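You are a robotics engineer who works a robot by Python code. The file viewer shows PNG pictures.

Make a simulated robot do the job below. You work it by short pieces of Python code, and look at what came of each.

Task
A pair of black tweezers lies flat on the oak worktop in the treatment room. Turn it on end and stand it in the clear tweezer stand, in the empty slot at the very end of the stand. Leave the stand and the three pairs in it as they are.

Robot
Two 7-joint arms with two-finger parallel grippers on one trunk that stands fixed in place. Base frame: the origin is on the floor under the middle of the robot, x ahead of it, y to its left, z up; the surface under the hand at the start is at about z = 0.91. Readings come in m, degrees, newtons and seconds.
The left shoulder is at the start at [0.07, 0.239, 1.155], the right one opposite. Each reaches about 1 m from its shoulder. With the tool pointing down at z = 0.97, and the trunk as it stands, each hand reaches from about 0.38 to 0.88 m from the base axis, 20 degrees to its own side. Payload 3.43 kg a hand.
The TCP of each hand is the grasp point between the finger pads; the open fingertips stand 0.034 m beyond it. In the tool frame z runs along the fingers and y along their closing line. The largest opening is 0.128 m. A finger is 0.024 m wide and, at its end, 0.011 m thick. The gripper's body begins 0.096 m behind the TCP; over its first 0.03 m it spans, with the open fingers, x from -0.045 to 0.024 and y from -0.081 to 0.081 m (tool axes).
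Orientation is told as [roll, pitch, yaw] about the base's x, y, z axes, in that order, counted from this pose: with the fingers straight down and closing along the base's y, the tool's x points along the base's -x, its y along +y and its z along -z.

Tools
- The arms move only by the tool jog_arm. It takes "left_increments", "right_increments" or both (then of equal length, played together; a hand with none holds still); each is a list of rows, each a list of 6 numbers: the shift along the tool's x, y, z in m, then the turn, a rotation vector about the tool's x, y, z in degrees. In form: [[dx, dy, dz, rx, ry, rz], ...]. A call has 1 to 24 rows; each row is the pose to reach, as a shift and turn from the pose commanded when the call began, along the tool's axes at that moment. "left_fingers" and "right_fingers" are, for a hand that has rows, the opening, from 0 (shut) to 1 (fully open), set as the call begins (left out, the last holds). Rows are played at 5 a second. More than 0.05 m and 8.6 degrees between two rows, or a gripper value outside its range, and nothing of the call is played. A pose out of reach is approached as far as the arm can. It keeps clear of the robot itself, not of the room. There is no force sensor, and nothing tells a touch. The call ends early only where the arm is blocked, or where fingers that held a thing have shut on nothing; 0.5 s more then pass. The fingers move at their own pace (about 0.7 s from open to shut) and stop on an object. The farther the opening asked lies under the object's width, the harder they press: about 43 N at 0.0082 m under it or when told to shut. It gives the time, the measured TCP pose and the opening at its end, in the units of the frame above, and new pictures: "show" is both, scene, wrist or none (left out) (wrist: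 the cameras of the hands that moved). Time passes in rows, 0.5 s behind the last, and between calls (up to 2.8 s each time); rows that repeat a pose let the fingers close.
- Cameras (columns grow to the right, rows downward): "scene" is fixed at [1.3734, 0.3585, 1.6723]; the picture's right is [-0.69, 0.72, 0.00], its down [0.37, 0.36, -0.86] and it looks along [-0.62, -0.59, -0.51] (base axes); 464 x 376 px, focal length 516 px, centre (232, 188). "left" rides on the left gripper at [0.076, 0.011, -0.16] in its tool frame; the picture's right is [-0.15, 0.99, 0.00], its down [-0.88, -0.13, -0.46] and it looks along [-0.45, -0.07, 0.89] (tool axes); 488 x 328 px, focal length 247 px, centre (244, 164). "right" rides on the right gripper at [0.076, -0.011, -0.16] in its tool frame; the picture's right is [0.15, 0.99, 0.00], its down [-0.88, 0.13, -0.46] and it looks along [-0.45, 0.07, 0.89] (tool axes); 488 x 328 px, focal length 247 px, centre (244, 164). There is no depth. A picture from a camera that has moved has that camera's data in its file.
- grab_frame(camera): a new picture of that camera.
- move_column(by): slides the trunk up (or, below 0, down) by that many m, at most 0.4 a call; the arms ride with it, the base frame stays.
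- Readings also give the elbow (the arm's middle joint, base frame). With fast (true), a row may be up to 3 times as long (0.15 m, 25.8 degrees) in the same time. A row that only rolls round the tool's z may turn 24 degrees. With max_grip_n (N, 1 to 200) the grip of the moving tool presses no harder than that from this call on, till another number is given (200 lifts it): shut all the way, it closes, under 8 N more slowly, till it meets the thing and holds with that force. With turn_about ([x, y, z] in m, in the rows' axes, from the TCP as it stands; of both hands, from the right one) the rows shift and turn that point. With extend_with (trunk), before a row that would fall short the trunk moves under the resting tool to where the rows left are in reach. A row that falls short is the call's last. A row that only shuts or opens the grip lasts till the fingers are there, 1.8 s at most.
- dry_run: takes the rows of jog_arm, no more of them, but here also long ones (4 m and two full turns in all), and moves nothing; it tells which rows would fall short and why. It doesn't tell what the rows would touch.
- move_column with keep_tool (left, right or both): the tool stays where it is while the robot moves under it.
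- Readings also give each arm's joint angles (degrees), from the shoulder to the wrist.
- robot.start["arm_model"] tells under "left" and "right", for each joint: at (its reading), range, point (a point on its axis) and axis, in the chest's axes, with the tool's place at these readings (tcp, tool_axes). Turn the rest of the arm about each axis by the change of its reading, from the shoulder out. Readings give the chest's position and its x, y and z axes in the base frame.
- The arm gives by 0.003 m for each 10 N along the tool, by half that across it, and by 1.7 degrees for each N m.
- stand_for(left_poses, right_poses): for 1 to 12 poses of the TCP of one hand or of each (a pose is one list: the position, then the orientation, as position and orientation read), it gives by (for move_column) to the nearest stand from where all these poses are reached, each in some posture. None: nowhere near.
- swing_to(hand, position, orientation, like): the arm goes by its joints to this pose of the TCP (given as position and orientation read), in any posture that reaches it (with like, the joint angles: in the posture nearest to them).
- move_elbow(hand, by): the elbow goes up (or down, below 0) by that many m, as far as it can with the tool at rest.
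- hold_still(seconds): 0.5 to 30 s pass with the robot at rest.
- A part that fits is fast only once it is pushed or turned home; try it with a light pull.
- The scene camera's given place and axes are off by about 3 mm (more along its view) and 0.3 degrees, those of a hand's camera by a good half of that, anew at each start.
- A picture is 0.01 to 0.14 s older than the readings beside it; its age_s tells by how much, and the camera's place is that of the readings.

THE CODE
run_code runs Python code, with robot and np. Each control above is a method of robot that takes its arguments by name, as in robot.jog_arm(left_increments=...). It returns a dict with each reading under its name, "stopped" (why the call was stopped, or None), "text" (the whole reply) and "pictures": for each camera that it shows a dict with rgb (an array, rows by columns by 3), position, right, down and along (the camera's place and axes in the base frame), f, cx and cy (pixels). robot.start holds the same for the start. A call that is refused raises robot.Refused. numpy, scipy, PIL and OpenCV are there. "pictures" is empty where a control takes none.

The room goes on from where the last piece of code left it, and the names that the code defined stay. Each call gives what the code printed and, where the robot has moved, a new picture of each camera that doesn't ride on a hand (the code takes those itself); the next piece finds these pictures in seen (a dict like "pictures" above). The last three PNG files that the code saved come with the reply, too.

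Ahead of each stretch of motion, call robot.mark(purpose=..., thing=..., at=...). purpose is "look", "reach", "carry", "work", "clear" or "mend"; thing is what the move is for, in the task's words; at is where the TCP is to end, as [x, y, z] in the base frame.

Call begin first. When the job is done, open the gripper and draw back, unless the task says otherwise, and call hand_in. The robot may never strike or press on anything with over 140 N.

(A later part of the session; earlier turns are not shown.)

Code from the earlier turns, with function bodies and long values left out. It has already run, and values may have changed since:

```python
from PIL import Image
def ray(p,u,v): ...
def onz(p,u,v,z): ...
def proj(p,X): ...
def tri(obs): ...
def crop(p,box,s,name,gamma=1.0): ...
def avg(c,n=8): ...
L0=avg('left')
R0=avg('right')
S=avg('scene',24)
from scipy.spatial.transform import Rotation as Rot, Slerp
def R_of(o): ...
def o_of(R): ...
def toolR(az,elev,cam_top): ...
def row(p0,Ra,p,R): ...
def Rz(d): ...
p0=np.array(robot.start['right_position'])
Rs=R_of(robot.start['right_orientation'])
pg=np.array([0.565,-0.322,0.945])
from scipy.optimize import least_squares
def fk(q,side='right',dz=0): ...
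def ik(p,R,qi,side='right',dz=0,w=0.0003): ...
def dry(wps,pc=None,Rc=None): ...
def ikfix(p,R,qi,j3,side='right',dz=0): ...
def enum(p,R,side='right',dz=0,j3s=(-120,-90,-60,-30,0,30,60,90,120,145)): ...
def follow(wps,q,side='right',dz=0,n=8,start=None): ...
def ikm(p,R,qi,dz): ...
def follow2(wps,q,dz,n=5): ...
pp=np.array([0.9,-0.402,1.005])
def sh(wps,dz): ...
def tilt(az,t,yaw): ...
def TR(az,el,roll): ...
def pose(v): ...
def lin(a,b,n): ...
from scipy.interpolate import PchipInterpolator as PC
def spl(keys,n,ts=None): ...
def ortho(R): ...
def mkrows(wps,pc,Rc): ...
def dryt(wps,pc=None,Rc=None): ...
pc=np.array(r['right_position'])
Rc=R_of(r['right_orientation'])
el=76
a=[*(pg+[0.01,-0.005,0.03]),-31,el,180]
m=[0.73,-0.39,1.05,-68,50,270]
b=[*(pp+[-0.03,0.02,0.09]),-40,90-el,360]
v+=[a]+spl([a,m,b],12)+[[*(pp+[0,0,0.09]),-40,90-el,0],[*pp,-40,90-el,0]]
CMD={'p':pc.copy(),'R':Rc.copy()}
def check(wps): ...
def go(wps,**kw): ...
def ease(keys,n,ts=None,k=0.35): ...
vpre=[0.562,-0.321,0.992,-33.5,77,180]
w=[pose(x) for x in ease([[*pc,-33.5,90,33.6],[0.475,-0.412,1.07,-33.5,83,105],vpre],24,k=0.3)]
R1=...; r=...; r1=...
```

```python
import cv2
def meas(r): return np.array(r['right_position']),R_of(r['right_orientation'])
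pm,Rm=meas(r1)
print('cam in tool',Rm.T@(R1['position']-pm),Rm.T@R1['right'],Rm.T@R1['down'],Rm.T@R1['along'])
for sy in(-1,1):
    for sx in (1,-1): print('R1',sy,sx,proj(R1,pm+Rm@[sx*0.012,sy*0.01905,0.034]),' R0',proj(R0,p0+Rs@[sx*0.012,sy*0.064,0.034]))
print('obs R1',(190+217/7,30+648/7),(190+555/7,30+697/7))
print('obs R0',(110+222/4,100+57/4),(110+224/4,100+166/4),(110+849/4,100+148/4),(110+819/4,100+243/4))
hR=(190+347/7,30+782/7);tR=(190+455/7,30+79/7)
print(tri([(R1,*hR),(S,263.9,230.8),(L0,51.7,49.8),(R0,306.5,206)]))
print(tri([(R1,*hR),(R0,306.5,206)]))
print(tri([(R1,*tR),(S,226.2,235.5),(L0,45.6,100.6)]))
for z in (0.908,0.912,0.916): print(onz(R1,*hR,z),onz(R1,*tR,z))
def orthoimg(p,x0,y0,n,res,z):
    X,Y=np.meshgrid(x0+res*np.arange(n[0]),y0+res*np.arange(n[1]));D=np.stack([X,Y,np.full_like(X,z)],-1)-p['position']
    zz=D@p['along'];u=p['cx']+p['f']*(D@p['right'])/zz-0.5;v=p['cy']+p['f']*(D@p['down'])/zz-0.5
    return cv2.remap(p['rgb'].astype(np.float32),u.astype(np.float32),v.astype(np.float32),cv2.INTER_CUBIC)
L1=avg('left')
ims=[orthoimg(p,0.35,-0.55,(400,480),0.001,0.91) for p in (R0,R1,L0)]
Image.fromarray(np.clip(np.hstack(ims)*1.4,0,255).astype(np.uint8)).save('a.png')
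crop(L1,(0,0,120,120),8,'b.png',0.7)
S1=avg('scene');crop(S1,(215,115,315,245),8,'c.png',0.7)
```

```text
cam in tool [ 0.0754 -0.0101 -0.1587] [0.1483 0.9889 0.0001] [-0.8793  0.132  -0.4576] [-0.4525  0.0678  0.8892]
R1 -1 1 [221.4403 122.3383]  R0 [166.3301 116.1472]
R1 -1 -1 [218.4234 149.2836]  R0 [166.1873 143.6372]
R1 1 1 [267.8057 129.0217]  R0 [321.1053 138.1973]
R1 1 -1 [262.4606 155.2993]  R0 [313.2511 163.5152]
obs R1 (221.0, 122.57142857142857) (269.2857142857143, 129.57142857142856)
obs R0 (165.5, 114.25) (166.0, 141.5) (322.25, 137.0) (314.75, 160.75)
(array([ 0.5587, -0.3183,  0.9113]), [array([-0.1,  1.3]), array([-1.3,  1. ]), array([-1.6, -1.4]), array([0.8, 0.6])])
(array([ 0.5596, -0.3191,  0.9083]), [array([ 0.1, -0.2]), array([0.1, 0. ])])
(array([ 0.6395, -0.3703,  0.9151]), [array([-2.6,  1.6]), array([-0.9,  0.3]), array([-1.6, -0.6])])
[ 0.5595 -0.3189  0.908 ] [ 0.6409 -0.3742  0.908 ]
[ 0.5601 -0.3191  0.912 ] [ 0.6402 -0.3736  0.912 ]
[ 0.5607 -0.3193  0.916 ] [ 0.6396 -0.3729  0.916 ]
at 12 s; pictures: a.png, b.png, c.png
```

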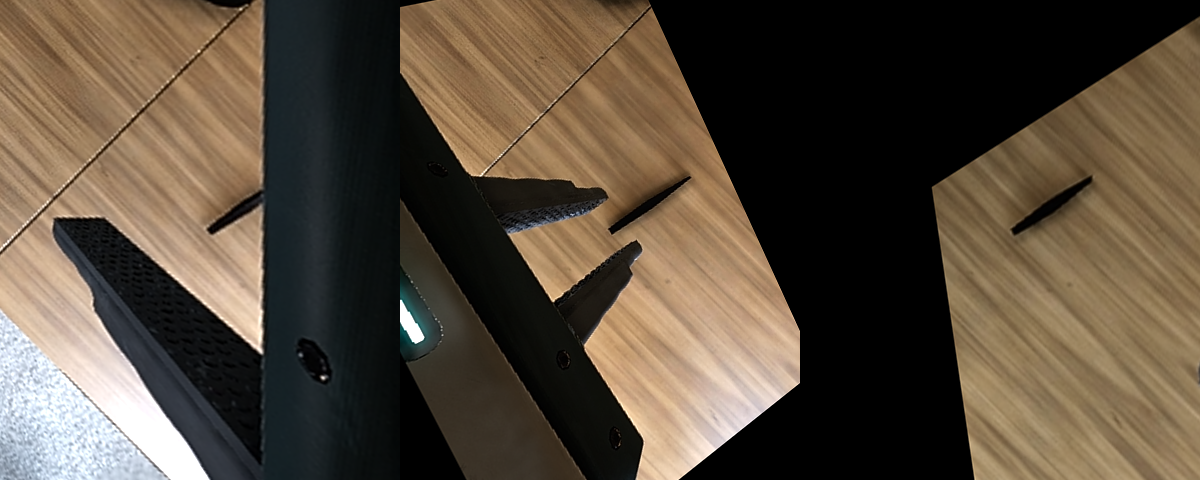

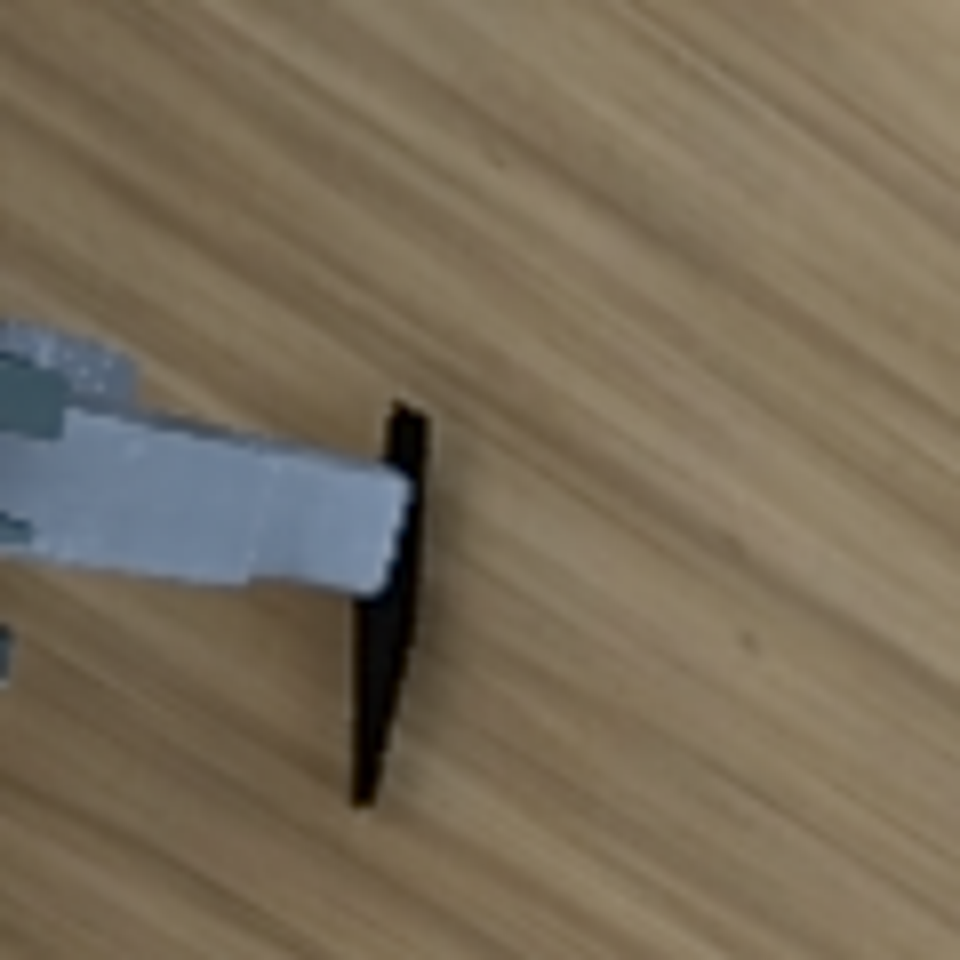

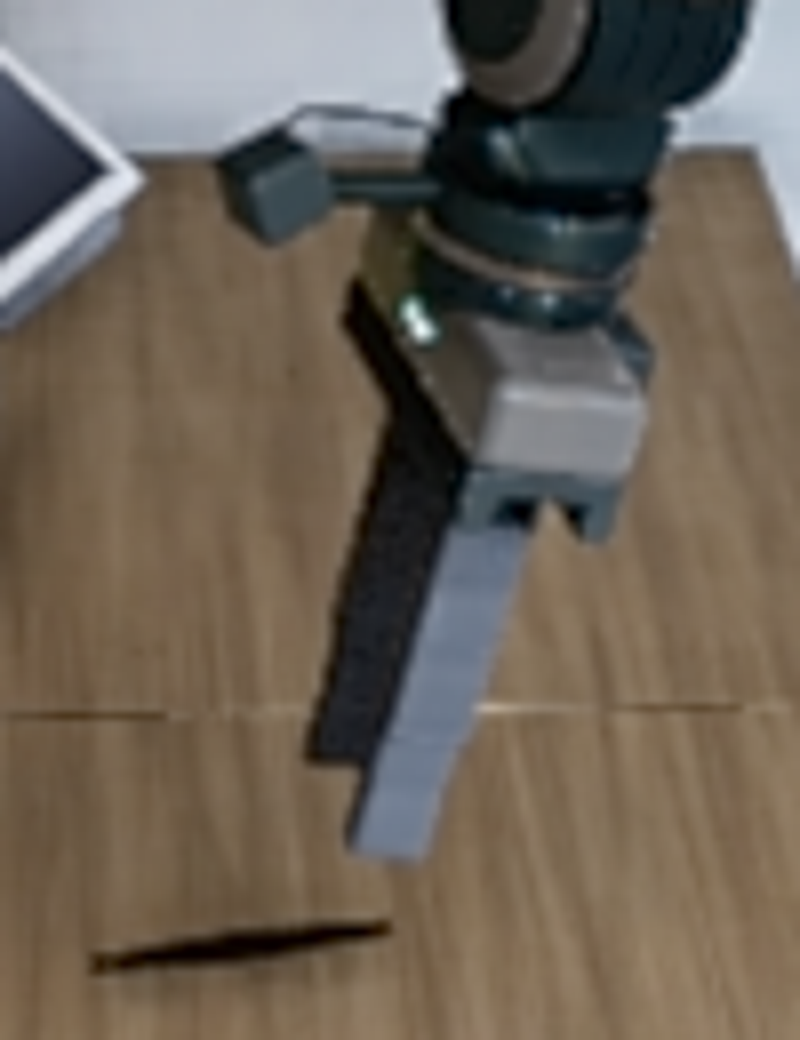

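```python
g=robot.grab_frame(camera='right');print(g.keys());print(g['text']);print(g['pictures']['right']['position'],R1['position'])
print('start cam in tool',Rs.T@(R0['position']-p0),Rs.T@R0['right'],Rs.T@R0['down'],Rs.T@R0['along'])
crop(R1,(200,105,300,175),10,'a.png',0.6)
ims=[orthoimg(p,0.56,-0.31,(240,200),0.0005,0.91) for p in (R1,L0,S)]
def nz(a):
    g=a.mean(2);g=g/cv2.GaussianBlur(g,(0,0),15);return np.clip(128+(g-1)*700,0,255)
Image.fromarray(np.hstack([nz(i) for i in ims]).astype(np.uint8)).resize((1440,400),Image.BICUBIC).save('b.png')
ims=[orthoimg(p,0.45,-0.55,(200,240),0.001,0.91) for p in (R1,R0,S)]
Image.fromarray(np.hstack([nz(i) for i in ims]).astype(np.uint8)).resize((1500,600),Image.BICUBIC).save('c.png')
```

```text
dict_keys(['stopped', 'text', 'taken', 'pictures'])
taken
[ 0.5987 -0.333   1.1666] [ 0.5987 -0.333   1.1666]
start cam in tool [ 0.0767 -0.0106 -0.1596] [0.1469 0.9892 0.0008] [-0.8802  0.1311 -0.456 ] [-0.4513  0.0662  0.8899]
at 12 s; pictures: a.png, b.png, c.png
```

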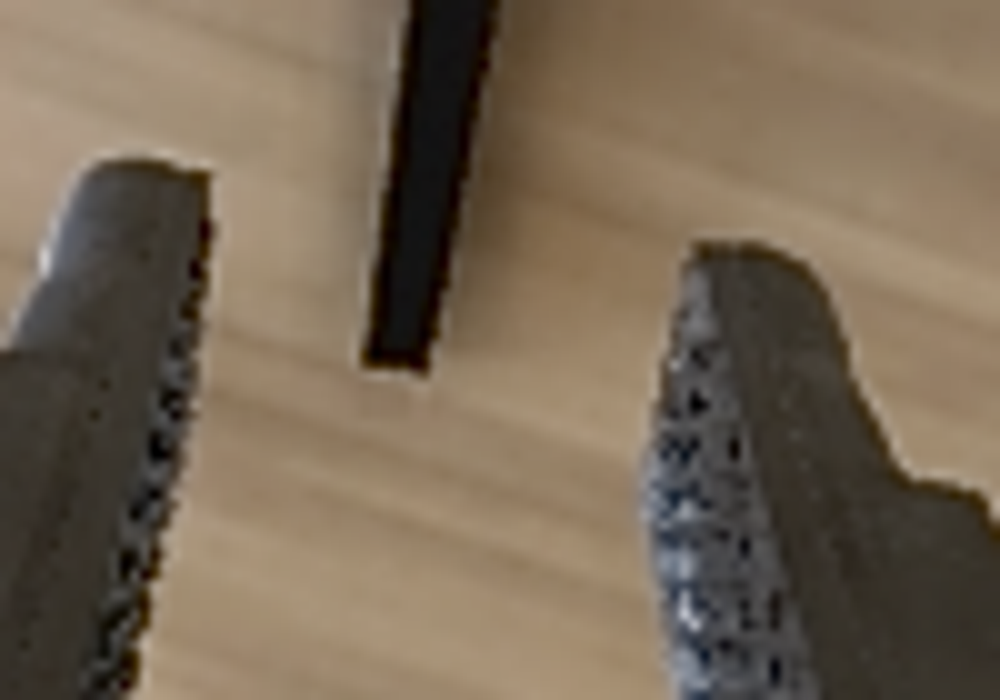

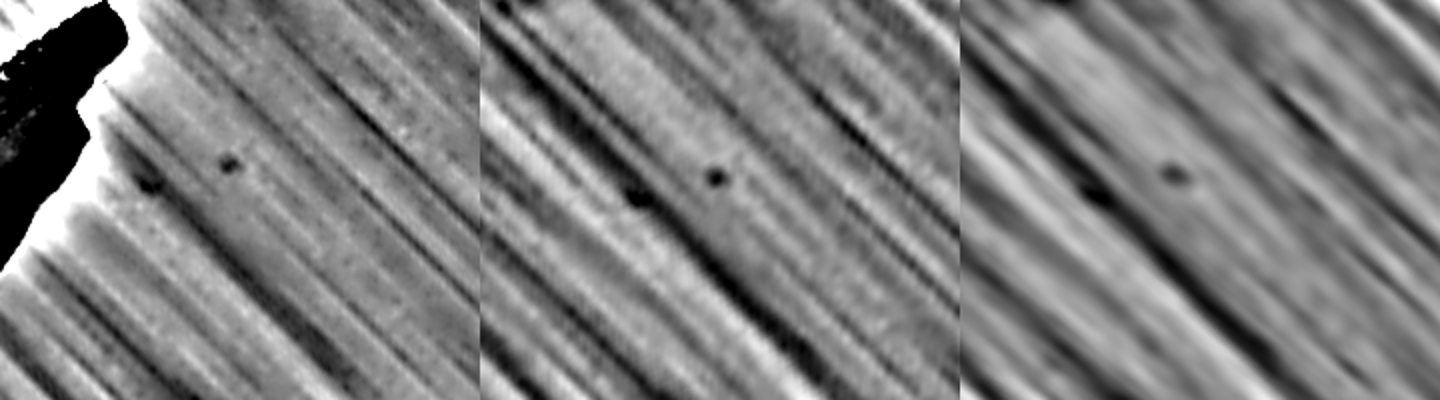

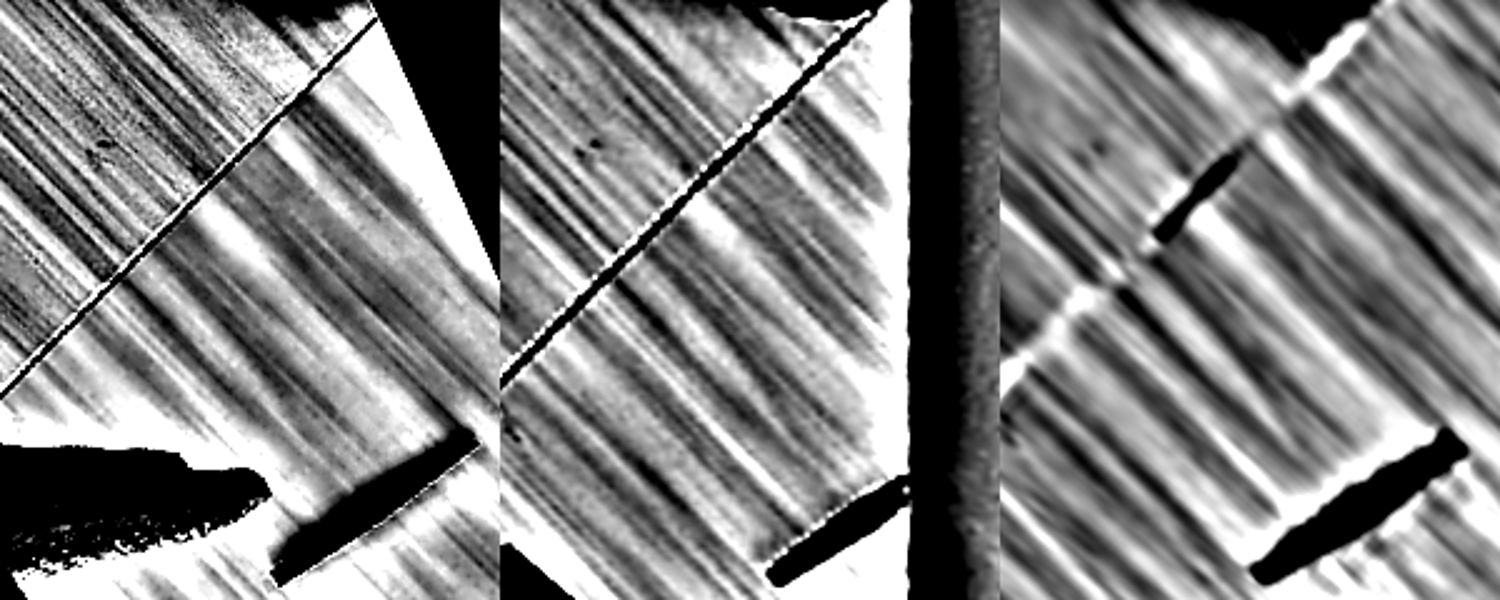

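```python
def mask(p,poly,holes=()):
    m=np.zeros(p['rgb'].shape[:2],np.uint8);cv2.fillPoly(m,[np.array(poly,np.int32)],1)
    for (a,b,c,d) in holes: m[b:d,a:c]=0
    return m
V={'R0':(R0,'r',mask(R0,[(110,3),(320,3),(400,170),(345,150),(322,130),(310,160),(340,222),(312,222),(312,200),(280,215),(210,210),(195,170),(168,108),(125,95)])),
'R1':(R1,'r',mask(R1,[(3,3),(440,3),(440,40),(484,90),(484,265),(437,235),(340,222),(305,148),(278,122),(262,120),(265,35),(245,35),(230,115),(205,115),(185,138),(152,200),(50,190),(3,225)])),
'L0':(L0,'l',mask(L0,[(3,3),(180,3),(318,112),(318,148),(360,200),(150,226),(182,162),(168,132),(120,160),(92,185),(40,165),(3,155)],[(38,42,62,108)])),
'S':(S,'s',mask(S,[(235,140),(305,138),(388,370),(160,370),(135,320),(165,270),(180,210),(215,195)],[(220,225,270,243),(170,200,340,208)]))}
def patch(p,m,c,z,n=48,res=0.001,blur=1.0):
    q=dict(p);q['rgb']=m.astype(np.float32)
    x0,y0=c[0]-res*(n-1)/2,c[1]-res*(n-1)/2
    if orthoimg(q,x0,y0,(n,n),res,z).min()<0.9: return None
    g=np.log(orthoimg(p,x0,y0,(n,n),res,z).mean(2)+5).astype(np.float32)
    g=cv2.GaussianBlur(g,(0,0),blur)-cv2.GaussianBlur(g,(0,0),6);return g/g.std()
def matches(a,b,z=0.91,step=0.03):
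    out=[]
    for x in np.arange(0.1,1.05,step):
        for y in np.arange(-0.7,0.15,step):
            A=patch(V[a][0],V[a][2],(x,y),z)
            if A is None: continue
            d=np.zeros(2);ok=True
            gy,gx=np.gradient(A);J=np.c_[gx[4:-4,4:-4].ravel(),gy[4:-4,4:-4].ravel()];H=J.T@J
            for it in range(12):
                B=patch(V[b][0],V[b][2],np.array([x,y])+d*0.001,z)
                if B is None: ok=False;break
                e=(A-B)[4:-4,4:-4].ravel();d+=np.linalg.solve(H,J.T@e)
            if not ok: continue
            cc=np.corrcoef(A.ravel(),B.ravel())[0,1]
            if cc>0.8 and np.abs(d).max()<9:
                C=np.linalg.inv(H)*e.var()*40+np.eye(2)*0.15**2
                out.append((a,b,proj(V[a][0],[x,y,z]),proj(V[b][0],[x+d[0]*.001,y+d[1]*.001,z]),np.linalg.cholesky(np.linalg.inv(C)).T))
    return out
M=[]
for a,b in [('R1','R0'),('R1','L0'),('R1','S'),('R0','S'),('L0','S')]:
    m=matches(a,b);print(a,b,len(m));M+=m
def corr(p,e):
    A=np.column_stack([p['right'],p['down'],p['along']]);q=dict(p)
    q['position']=p['position']+A@e[:3];B=ortho(A)@Rot.from_rotvec(e[3:]).as_matrix()
    q['right'],q['down'],q['along']=B.T;return q
CT=dict(position=np.array([0.0761,-0.0107,-0.1597]),right=np.array([0.1476,0.989,0.0004]),down=np.array([-0.8798,0.1315,-0.4568]),along=np.array([-0.4519,0.067,0.8895]),f=247.1,cx=244.,cy=164.)
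FO=[((1,-0.064),(165.5,114.25)),((-1,-0.064),(166,141.5)),((1,0.064),(322.25,137)),((-1,0.064),(314.75,160.75)),((1,-0.01905),(221.2,122.3)),((1,0.01905),(269.0,129.3)),((-1,0.01905),(264.2,154))]
def res(x):
    E={'r':x[1:7],'l':x[7:13],'s':x[13:19]};C={k:corr(v[0],E[v[1]]) for k,v in V.items()}
    for i,k in enumerate(('R0','R1')): C[k]=corr(C[k],x[19+6*i:25+6*i])
    out=[W@(onz(C[a],*ua,x[0])-onz(C[b],*ub,x[0]))[:2]*1000 for a,b,ua,ub,W in M]
    ct=corr(CT,E['r'])
    fo=[(proj(ct,[sx*x[31],y,0.034+(x[32] if abs(y)<0.03 else 0)])-uv)/0.6 for (sx,y),uv in FO]
    sg=np.r_[[0.0017]*3,[0.003]*3,[0.0017]*3,[0.003]*3,0.003,0.003,0.005,[0.005]*3,[0.0004]*3,[0.001]*3,[0.0004]*3,[0.001]*3]
    return np.r_[np.concatenate(out),np.concatenate(fo),x[1:31]/sg,(x[31]-0.012)/0.001,x[32]/0.005]
x0=np.zeros(33);x0[0]=0.91;x0[31]=0.012
sol=least_squares(res,x0,loss='soft_l1',x_scale=0.001);xs=sol.x
sd=np.sqrt(np.diag(np.linalg.inv(sol.jac.T@sol.jac)))
print('z',xs[0],sd[0]);print(xs[1:31].reshape(-1,6)*1000,xs[31:],sd[31:]);print(np.sqrt(np.mean(sol.fun[:2*len(M)]**2)),sol.fun[2*len(M):2*len(M)+14])
```

```text
R1 R0 17
R1 L0 17
R1 S 22
R0 S 21
L0 S 89
z 0.9080016775071892 0.0010326461227204366
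[[-0.2783  0.2632  1.9465 -2.511   0.4067  0.0423]
 [-0.262  -1.4038 -0.2398  3.4313 -2.7206 -1.8558]
 [-1.3398  4.5746  9.2948  1.572  -0.8628  2.5388]
 [ 0.2066  0.1307 -0.2203 -0.6796  1.1403  0.023 ]
 [ 0.1253 -0.1663  0.1375  0.4805 -0.244  -0.1215]] [ 0.0114 -0.    ] [0.0002 0.0011]
0.9692997938085992 [ 0.5281  0.245  -0.4911 -1.0281 -0.3468 -0.3382 -0.5641  0.6424  1.716
  0.3175 -0.4773 -0.2409 -1.0361  0.3639]
at 12 s; pictures: none, as the robot has not moved
```

```python
ER,EL,ES=xs[1:7],xs[7:13],xs[13:19]
Sc=corr(S,ES);L0c=corr(L0,EL);R0c=corr(corr(R0,ER),xs[19:25]);R1c=corr(corr(R1,ER),xs[25:31])
hR=(239.6,142.1)
print(tri([(R1c,*hR),(Sc,263.9,230.8),(L0c,51.5,50.0),(R0c,306.5,206)]))
print(tri([(R1c,*tR),(Sc,226.2,235.5),(L0c,45.6,100.6)]))
for uv in [(49.5,49.3),(53.7,51.0)]: print('heel edge',onz(L0c,*uv,0.908),onz(L0c,*uv,0.911))
for uv in [(44,100.6),(47,100.6)]: print('tip edge',tri([(R1c,*tR),(L0c,*uv)]))
g=R1['rgb'].mean(2)
pts=[]
for v in range(44,141,6):
    c=int(round(255+(239.6-255)*(v-41)/101));seg=g[v,c-10:c+11];bg=np.median(np.r_[seg[:3],seg[-3:]]);th=(bg+8)/2
    ii=np.where(seg<th)[0];a,b=ii[0],ii[-1]
    ua=c-10+a-1+(seg[a-1]-th)/(seg[a-1]-seg[a])+.5;ub=c-10+b+(th-seg[b])/(seg[b+1]-seg[b])+.5
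    A,B=onz(R1c,ua,v+.5,0.912),onz(R1c,ub,v+.5,0.912);pts.append((A+B)/2);print(v,(A+B)/2,round(np.linalg.norm(A-B)*989,1))
pts=np.array(pts);print('az',np.degrees(np.arctan(np.polyfit(pts[:,0],pts[:,1],1)[0])))
def tcp_from_cam(p):
    A=np.column_stack([p['right'],p['down'],p['along']]);B=np.column_stack([CT['right'],CT['down'],CT['along']]);R=ortho(A@B.T)
    return p['position']-R@CT['position'],R
a,b=tcp_from_cam(corr(R1,xs[25:31]));print(a,o_of(b))
```

```text
(array([ 0.5588, -0.3189,  0.9117]), [array([ 0.4, -0. ]), array([-0.1,  0. ]), array([-0. ,  0.3]), array([ 0.4, -0.2])])
(array([ 0.6385, -0.3723,  0.9123]), [array([-0.2,  0.6]), array([-0.1,  0. ]), array([-0.1,  0.1])])
heel edge [ 0.5566 -0.3241  0.908 ] [ 0.5568 -0.3219  0.911 ]
heel edge [ 0.5601 -0.3182  0.908 ] [ 0.5603 -0.3161  0.911 ]
tip edge (array([ 0.6378, -0.372 ,  0.916 ]), [array([0.1, 0.5]), array([0.1, 0.2])])
tip edge (array([ 0.6394, -0.3734,  0.9074]), [array([0.1, 0.3]), array([0. , 0.1])])
44 [ 0.6365 -0.3713  0.912 ] 3.0
50 [ 0.6316 -0.3694  0.912 ] 5.6
56 [ 0.6271 -0.3666  0.912 ] 7.7
62 [ 0.6228 -0.3633  0.912 ] 7.4
68 [ 0.618  -0.3608  0.912 ] 9.0
74 [ 0.6137 -0.357   0.912 ] 9.2
80 [ 0.6091 -0.3539  0.912 ] 9.8
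86 [ 0.6044 -0.3509  0.912 ] 10.5
92 [ 0.5996 -0.3477  0.912 ] 11.4
98 [ 0.595  -0.3441  0.912 ] 10.4
104 [ 0.5901 -0.3411  0.912 ] 11.2
110 [ 0.585  -0.3382  0.912 ] 11.7
116 [ 0.5802 -0.3344  0.912 ] 10.9
122 [ 0.5748 -0.3319  0.912 ] 12.0
128 [ 0.5698 -0.3284  0.912 ] 11.8
134 [ 0.5654 -0.3234  0.912 ] 8.2
140 [ 0.5605 -0.3192  0.912 ] 7.0
az -34.21597682665352
[ 0.5612 -0.3211  0.9937] [  0.0153  13.0812 146.4448]
at 12 s; pictures: none, as the robot has not moved
```

```python
vg=[0.5624,-0.3213,0.9443,-33.9,80,180]
w=[pose(x) for x in ease([vpre,vg],7,k=0.6)]
t=dryt(w,CMD['p'],CMD['R']);print(check(w),t)
if 'every row' in t:
    robot.mark(purpose='reach',thing='black tweezers',at=vg[:3])
    r2=go(w,right_fingers=0.2)
    R2=avg('right');L2=avg('left');S2=avg('scene')
    a,b=tcp_from_cam(R2);print(a,o_of(b))
    R2c=corr(R2,ER);print(proj(R2c,[0.5588,-0.3189,0.9117]),proj(R2c,[0.6378,-0.372,0.916]))
    crop(R2,(200,15,310,170),6,'a.png',0.6);crop(L2,(0,25,90,115),10,'b.png',0.7);crop(S2,(215,200,285,250),12,'c.png',0.7)
```

```text
[np.float64(0.010767570635972157), np.float64(0.6831611880275521)] every row is in reach
stopped None | t 14.4
cmd  [ 0.5624 -0.3213  0.9443] [  0.   10.  146.1]
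meas [0.561, -0.3217, 0.945] [0.1, 10.3, 146.1] 0.0252 [96.5, -20.8, 146.3, 105.3, 117.0, 31.3, -66.3] [0.0064, -0.0005, 1.4351]
[ 0.562  -0.3219  0.9458] [  0.0117  10.3224 146.0291]
[240.9949 150.647 ] [259.7363  24.5468]
at 14 s; pictures: scene, a.png, b.png, c.png
```

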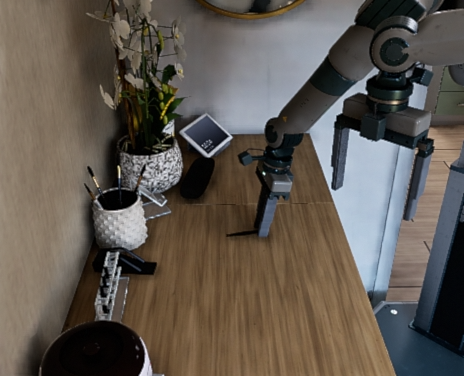

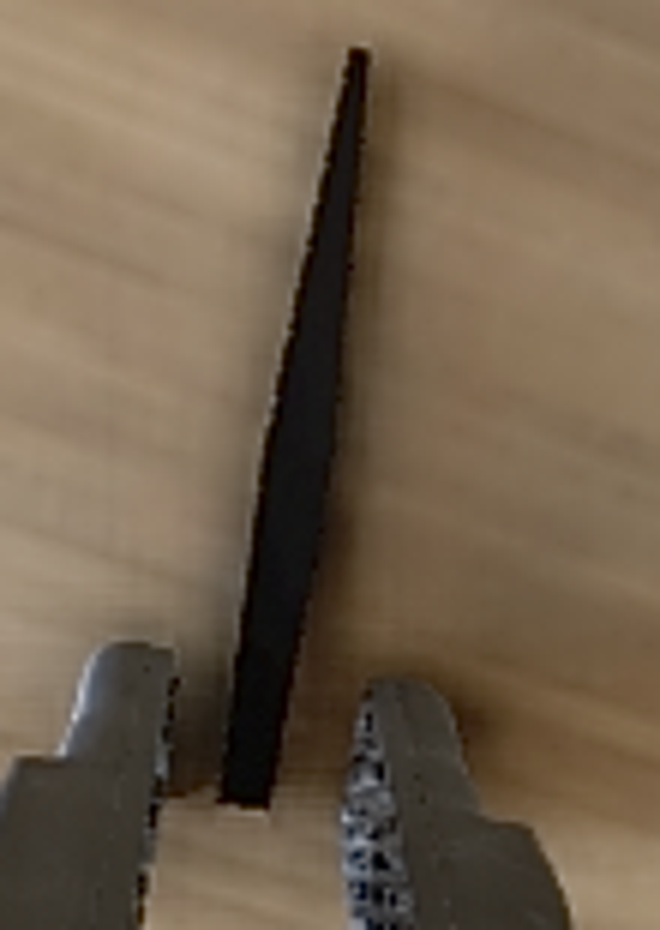

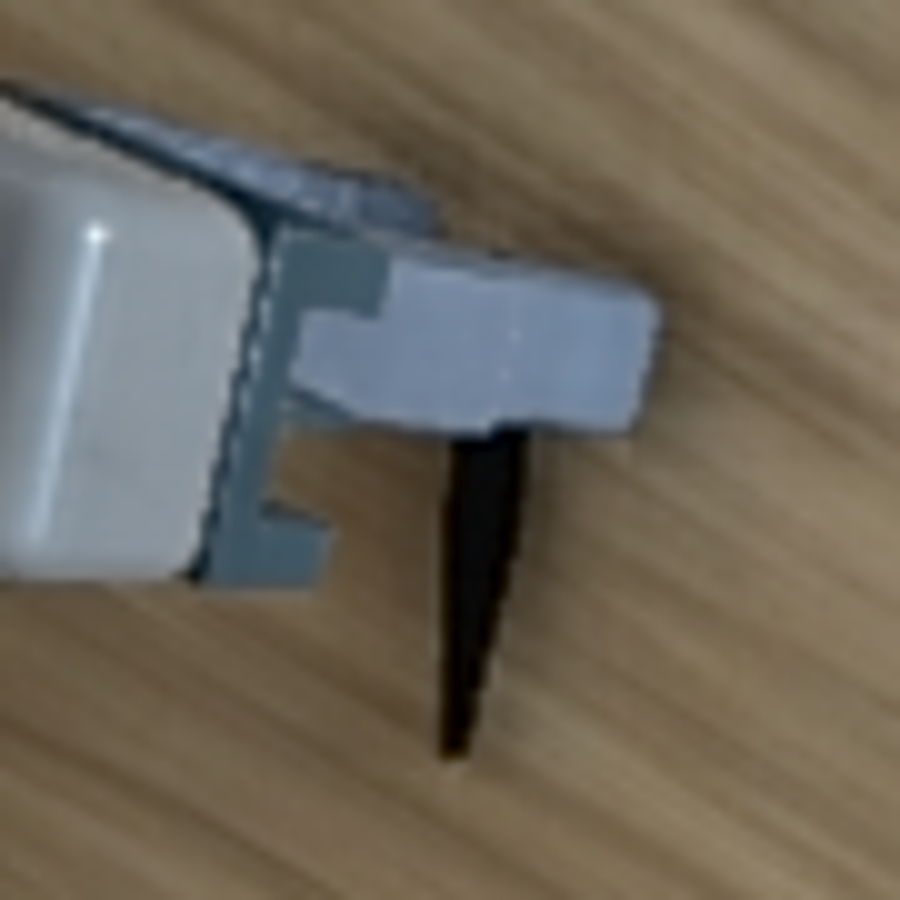

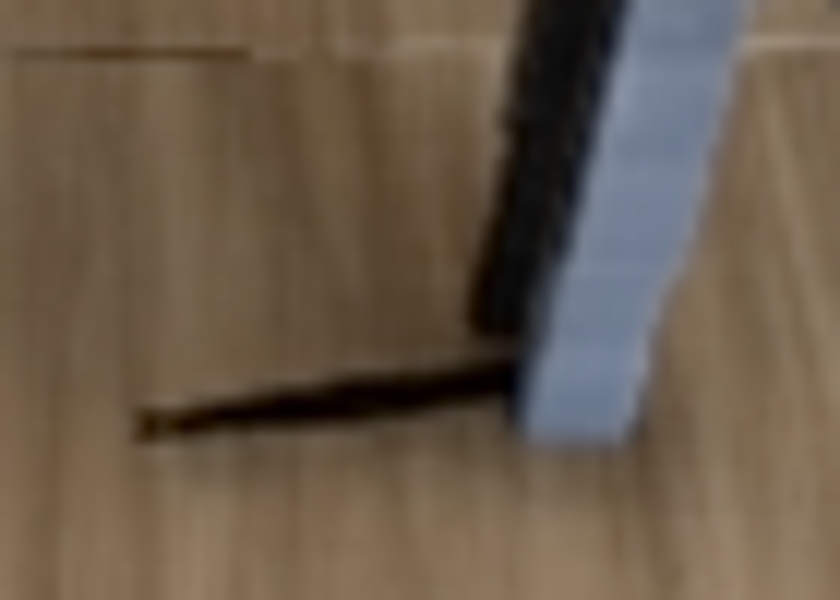

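```python
vg=[0.5634,-0.3214,0.9428,-33.9,80,180]
robot.mark(purpose='reach',thing='black tweezers',at=vg[:3])
r=go([pose(vg)])
r3=go([pose(vg)],right_fingers=0.0,max_grip_n=22)
R3=avg('right');L3=avg('left');S3=avg('scene')
a,b=tcp_from_cam(R3);print(a,o_of(b))
crop(R3,(200,15,310,170),6,'a.png',0.6);crop(L3,(0,25,90,115),10,'b.png',0.7);crop(S3,(215,200,285,250),12,'c.png',0.7)
```

```text
stopped None | t 14.7
cmd  [ 0.5634 -0.3214  0.9428] [  0.   10.  146.1]
meas [0.5613, -0.3218, 0.9449] [0.0, 10.3, 146.1] 0.0251 [96.4, -20.7, 146.2, 105.2, 117.0, 31.3, -66.3] [0.0064, -0.0004, 1.4352]
stopped None | t 16.4
cmd  [ 0.5634 -0.3214  0.9428] [  0.   10.  146.1]
meas [0.5626, -0.321, 0.9452] [-0.2, 10.3, 146.1] 0.008 [96.4, -20.7, 146.3, 105.1, 116.8, 31.3, -66.1] [0.0061, -0.0, 1.4351]
[ 0.5626 -0.3216  0.9458] [ -0.0724  10.2964 146.0142]
at 16 s; pictures: scene, a.png, b.png, c.png
```

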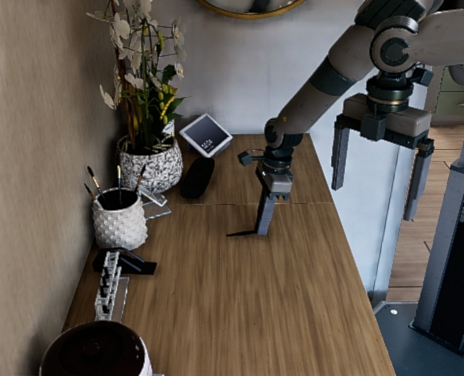

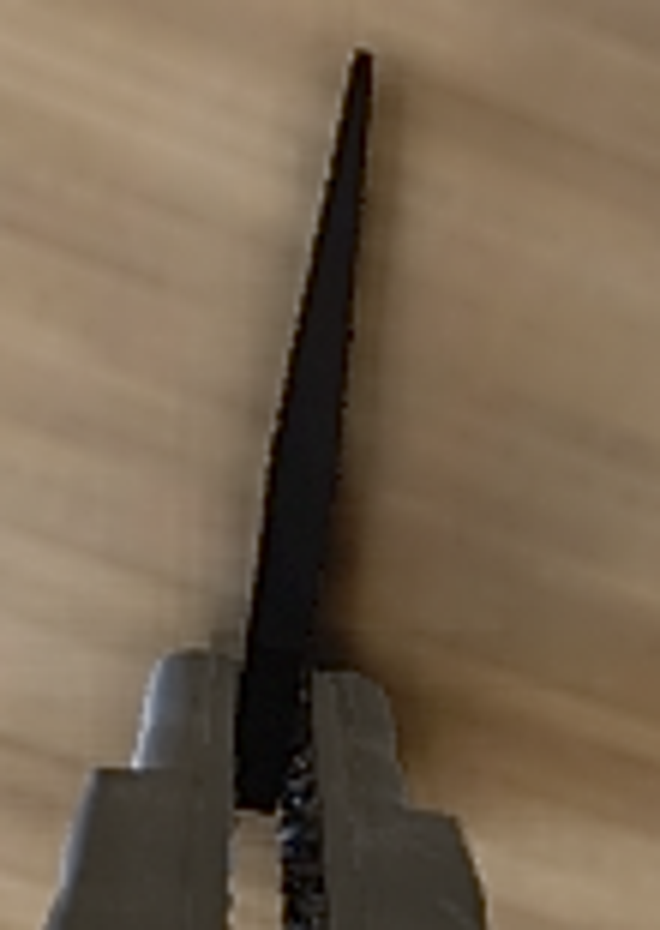

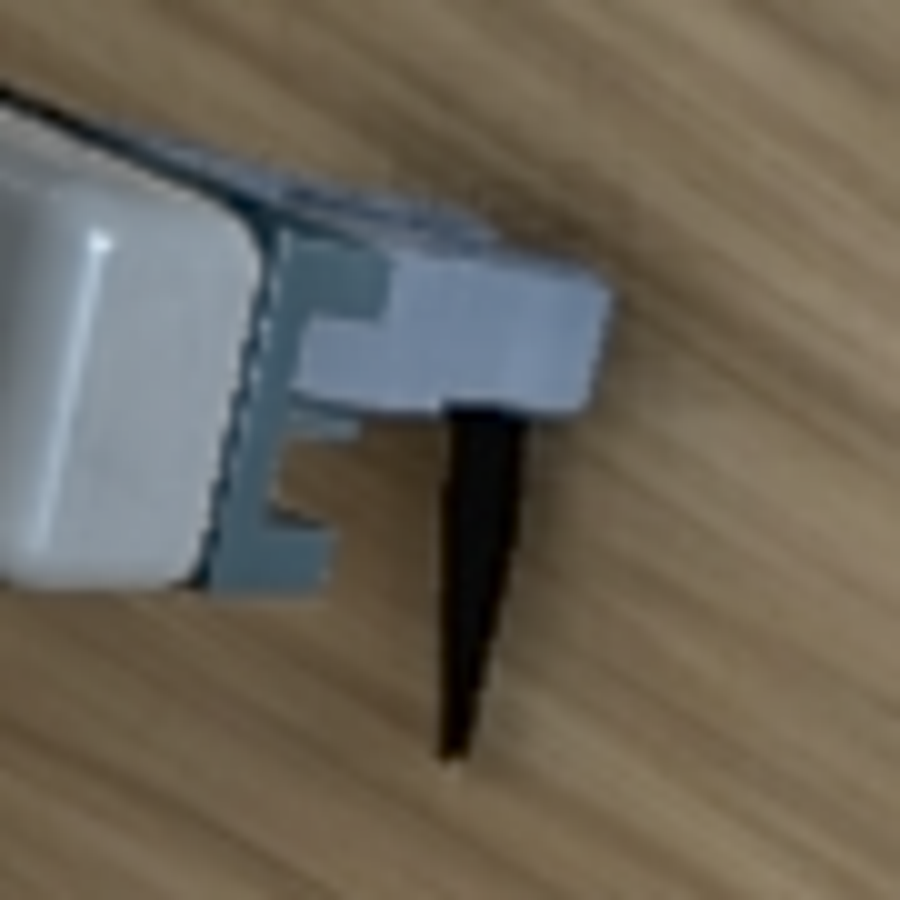

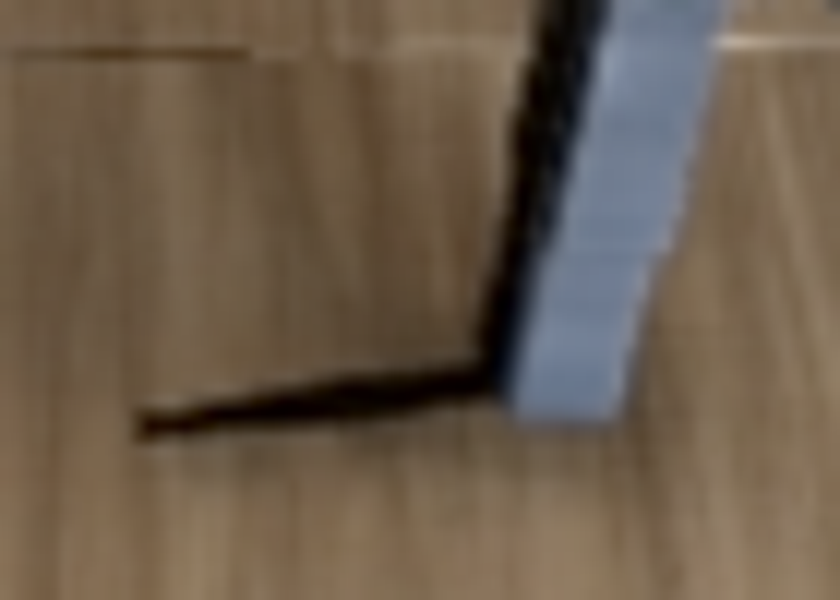

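```python
sol=least_squares(lambda x:np.r_[res(x),(x[0]-0.9096)/0.0001],np.r_[0.9096,xs[1:]],loss='soft_l1',x_scale=0.001);xs=sol.x
print(xs[0],xs[1:31].reshape(-1,6)*1000)
ER,EL,ES=xs[1:7],xs[7:13],xs[13:19]
Sc=corr(S,ES);L0c=corr(L0,EL);R0c=corr(corr(R0,ER),xs[19:25]);R1c=corr(corr(R1,ER),xs[25:31]);CTc=corr(CT,ER)
H=tri([(R1c,*hR),(Sc,263.9,230.8),(L0c,51.5,50.0),(R0c,306.5,206)]);T=tri([(R1c,*tR),(Sc,226.2,235.5),(L0c,45.6,100.6)]);print(H,T)
R3c=corr(R3,ER);a,b=tcp_from_cam(R3)
Hw=onz(R3c,242.9,150,H[0][2]);Tw=onz(R3c,260.6,22.7,T[0][2]+0.003)-[0,0,0.003]
Ht=b.T@(Hw-a);Tt=b.T@(Tw-a);print('tool',Ht,Tt,np.linalg.norm(Ht-Tt),np.degrees(np.arctan2((Tt-Ht)[2],(Tt-Ht)[0])))
bb=onz(Sc,122.7,277.5,0.914);print(bb,[proj(Sc,[bb[0],bb[1],h]) for h in (0.98,0.985,0.99)])
cs=np.array([onz(Sc,*uv,0.986) for uv in [(107.3,251.5),(119.5,251.5),(94.2,305),(108,305)]]);print(cs)
ax=(cs[2]+cs[3]-cs[0]-cs[1])/2;print(np.linalg.norm(ax),np.degrees(np.arctan2(ax[1],ax[0])));ax/=np.linalg.norm(ax)
slot=(cs[0]+cs[1])/2+ax*0.015;print('slot',slot)
azp=-41;Rp=TR(azp,10,360);up=np.array([np.cos(np.radians(azp)),np.sin(np.radians(azp)),0])
pin=np.r_[slot[:2],0.917]-Rp@Tt;pab=np.r_[slot[:2],1.0]-Rp@Tt;ph=pab-0.05*up+[0,0,0.025]
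print(pin,pab,ph)
vh=[*ph,azp,10,360]
keys=[vg,[0.572,-0.328,0.975,-34.5,79.5,181],[0.715,-0.39,1.065,-66,49,270],vh]
vs=ease(keys,32,ts=[0,0.1,0.55,1],k=0.3);w=[pose(x) for x in vs]
print(check(w))
print(dryt(w[1::2]+[(pab,Rp),(pin,Rp),(pin-0.08*up+[0,0,0.04],Rp)],CMD['p'],CMD['R']))
for p,R in w[::3]: print(p,p+R@Tt,p+R@CT['position'])
def camat(p,R):
    q=dict(CTc);q['position']=p+R@CTc['position']
    for k in('right','down','along'): q[k]=R@CTc[k]
    return q
print([proj(camat(ph,Rp),c) for c in cs],proj(camat(pab,Rp),slot),proj(CTc,Tt))
```

```text
0.9095855405184935 [[-0.2444  0.3248  1.149  -3.2541  0.4853  0.2311]
 [-0.9541 -1.0877 -0.8443  3.4861 -2.901  -1.5621]
 [-1.4301  3.4094 11.1179  1.6432 -0.5996  2.6984]
 [ 0.2361  0.2372 -0.0929 -1.0235  1.4428 -0.0023]
 [ 0.1942 -0.0031 -0.0903  0.283  -0.1982 -0.0385]]
(array([ 0.5587, -0.3189,  0.9133]), [array([ 0.3, -0. ]), array([-0.1,  0. ]), array([-0. ,  0.3]), array([ 0.4, -0.2])]) (array([ 0.6381, -0.3723,  0.9139]), [array([-0.1,  0.6]), array([-0.1,  0. ]), array([-0.1,  0.1])])
tool [-0.0091  0.0009  0.0313] [ 0.0849 -0.0003  0.0478] 0.09544911916828673 9.939972279325733
[ 0.9063 -0.4275  0.914 ] [array([119.2597, 253.6582]), array([118.9904, 251.7922]), array([118.7199, 249.9174])]
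[[ 0.9236 -0.4452  0.986 ]
 [ 0.9057 -0.4264  0.986 ]
 [ 1.0334 -0.3273  0.986 ]
 [ 1.0156 -0.3088  0.986 ]]
0.1610642405178316 46.990233508491
slot [ 0.9249 -0.4249  0.986 ]
[ 0.9007 -0.4034  1.0089] [ 0.9007 -0.4034  1.0919] [ 0.8629 -0.3706  1.1169]
[np.float64(0.017824735246214366), np.float64(8.845683399926315)]
right hand would fall short: row 9, 10 (row 9: the arm would meet the robot's body; short by 0.019 m and 11.0 degrees
[ 0.5646 -0.3226  0.9504] [ 0.6411 -0.3736  0.9181] [ 0.6097 -0.34    1.1209]
[ 0.571  -0.3273  0.9726] [ 0.6479 -0.3781  0.941 ] [ 0.6154 -0.3434  1.1435]
[ 0.5848 -0.3365  0.9929] [ 0.6642 -0.3851  0.9641] [ 0.6271 -0.3452  1.1648]
[ 0.6123 -0.353   1.0147] [ 0.6983 -0.3933  0.9929] [ 0.6502 -0.3362  1.187 ]
[ 0.6526 -0.3734  1.0369] [ 0.7455 -0.3968  1.0189] [ 0.6874 -0.3095  1.1985]
[ 0.6979 -0.3883  1.0574] [ 0.791  -0.3904  1.0287] [ 0.7281 -0.2715  1.1873]
[ 0.7378 -0.3899  1.075 ] [ 0.8211 -0.3742  1.027 ] [ 0.7463 -0.237   1.1642]
[ 0.7741 -0.3887  1.0898] [ 0.8397 -0.3667  1.0212] [ 0.7474 -0.2196  1.1357]
[ 0.8058 -0.3854  1.1011] [ 0.8526 -0.3696  1.0171] [ 0.7398 -0.2212  1.1092]
[ 0.8325 -0.3802  1.1093] [ 0.8654 -0.3785  1.0176] [ 0.7316 -0.236   1.0886]
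[ 0.8556 -0.3733  1.1153] [ 0.8809 -0.3888  1.0224] [ 0.7274 -0.2582  1.0737]
[array([243.8378, -10.1038]), array([247.5584, -21.3013]), array([405.6373,  21.2699]), array([426.9186,  14.4976])] [263.4725   1.8541] [260.2314  23.7347]
at 16 s; pictures: scene
```

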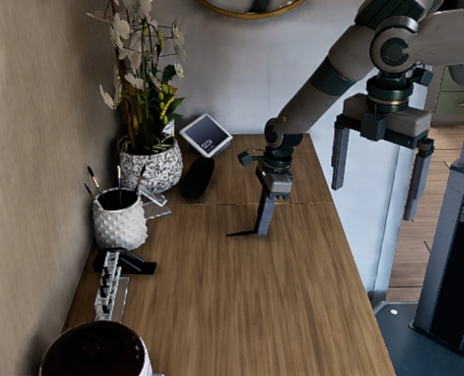

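```python
vl=[0.576,-0.331,0.980,-34.5,79,183]
w=[pose(x) for x in ease([vg,[0.5655,-0.323,0.957,-33.9,80,180],vl],5,k=0.3)]
t=dryt(w,CMD['p'],CMD['R']);print(check(w),t)
robot.mark(purpose='carry',thing='black tweezers',at=[float(x) for x in pin])
r4=go(w)
R4=avg('right');S4=avg('scene');L4=avg('left');a,b=tcp_from_cam(R4)
print('tip pred',proj(Sc,a+b@Tt),proj(corr(L4,EL),a+b@Tt))
crop(R4,(200,15,310,170),6,'a.png',0.6);crop(L4,(0,25,90,135),8,'b.png',0.7);crop(S4,(205,190,275,240),12,'c.png',0.7)
for azm in (-62,-68,-74):
  for ym in (-0.39,-0.41):
    for azh,elh,rlh in ((-50,28,350),(-55,30,335)):
        vh=[0.855,-0.375,1.095,azh,elh,rlh]
        w=[pose(x) for x in ease([vl,[0.72,ym,1.05,azm,51,265],vh],18,k=0.1)]
        w+=[pose(x) for x in lin(vh,[*pab,azp,10,360],3)]+[(pin,Rp),(pin-0.08*up+[0,0,0.04],Rp)]
        print(azm,ym,azh,dryt(w,CMD['p'],CMD['R']))
```

```text
[np.float64(0.011580626334075132), np.float64(1.2037589025063553)] every row is in reach
stopped None | t 17.9
cmd  [ 0.576 -0.331  0.98 ] [  0.5829  10.9847 148.556 ]
meas [0.5751, -0.3326, 0.9806] [0.8, 11.0, 148.3] 0.008 [100.3, -20.8, 144.9, 106.3, 111.0, 31.8, -64.3] [0.0065, -0.0006, 1.4351]
tip pred [218.9991 224.428 ] [ 30.5885 114.2839]
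-62 -0.39 -50 every row is in reach
-62 -0.39 -55 right hand would fall short: row 23 (row 23: the arm would meet the robot's body; short by 0.051 m and 0.0 degrees
-62 -0.41 -50 right hand would fall short: row 19, 23 (row 19: the arm would meet the robot's body; short by 0.019 m and 9.0 degrees
-62 -0.41 -55 right hand would fall short: row 19, 23 (row 19: the arm would meet the robot's body; short by 0.004 m and 3.0 degrees
-68 -0.39 -50 right hand would fall short: row 23 (row 23: the arm would meet the robot's body; short by 0.044 m and 0.0 degrees
-68 -0.39 -55 right hand would fall short: row 19, 23 (row 19: the arm would meet the robot's body; short by 0.009 m and 6.0 degrees
-68 -0.41 -50 right hand would fall short: row 23 (row 23: the arm would meet the robot's body; short by 0.044 m and 0.0 degrees
-68 -0.41 -55 right hand would fall short: row 19, 23 (row 19: the arm would meet the robot's body; short by 0.013 m and 10.0 degrees
-74 -0.39 -50 right hand would fall short: row 18, 23 (row 18: the arm would meet the robot's body; short by 0.01 m and 9.0 degrees
-74 -0.39 -55 right hand would fall short: row 19, 23 (row 19: the arm would meet the robot's body; short by 0.017 m and 13.0 degrees
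-74 -0.41 -50 right hand would fall short: row 23 (row 23: the arm would meet the robot's body; short by 0.044 m and 0.0 degrees
-74 -0.41 -55 right hand would fall short: row 19, 23 (row 19: the arm would meet the robot's body; short by 0.017 m and 13.0 degrees
at 18 s; pictures: scene, a.png, b.png, c.png
```

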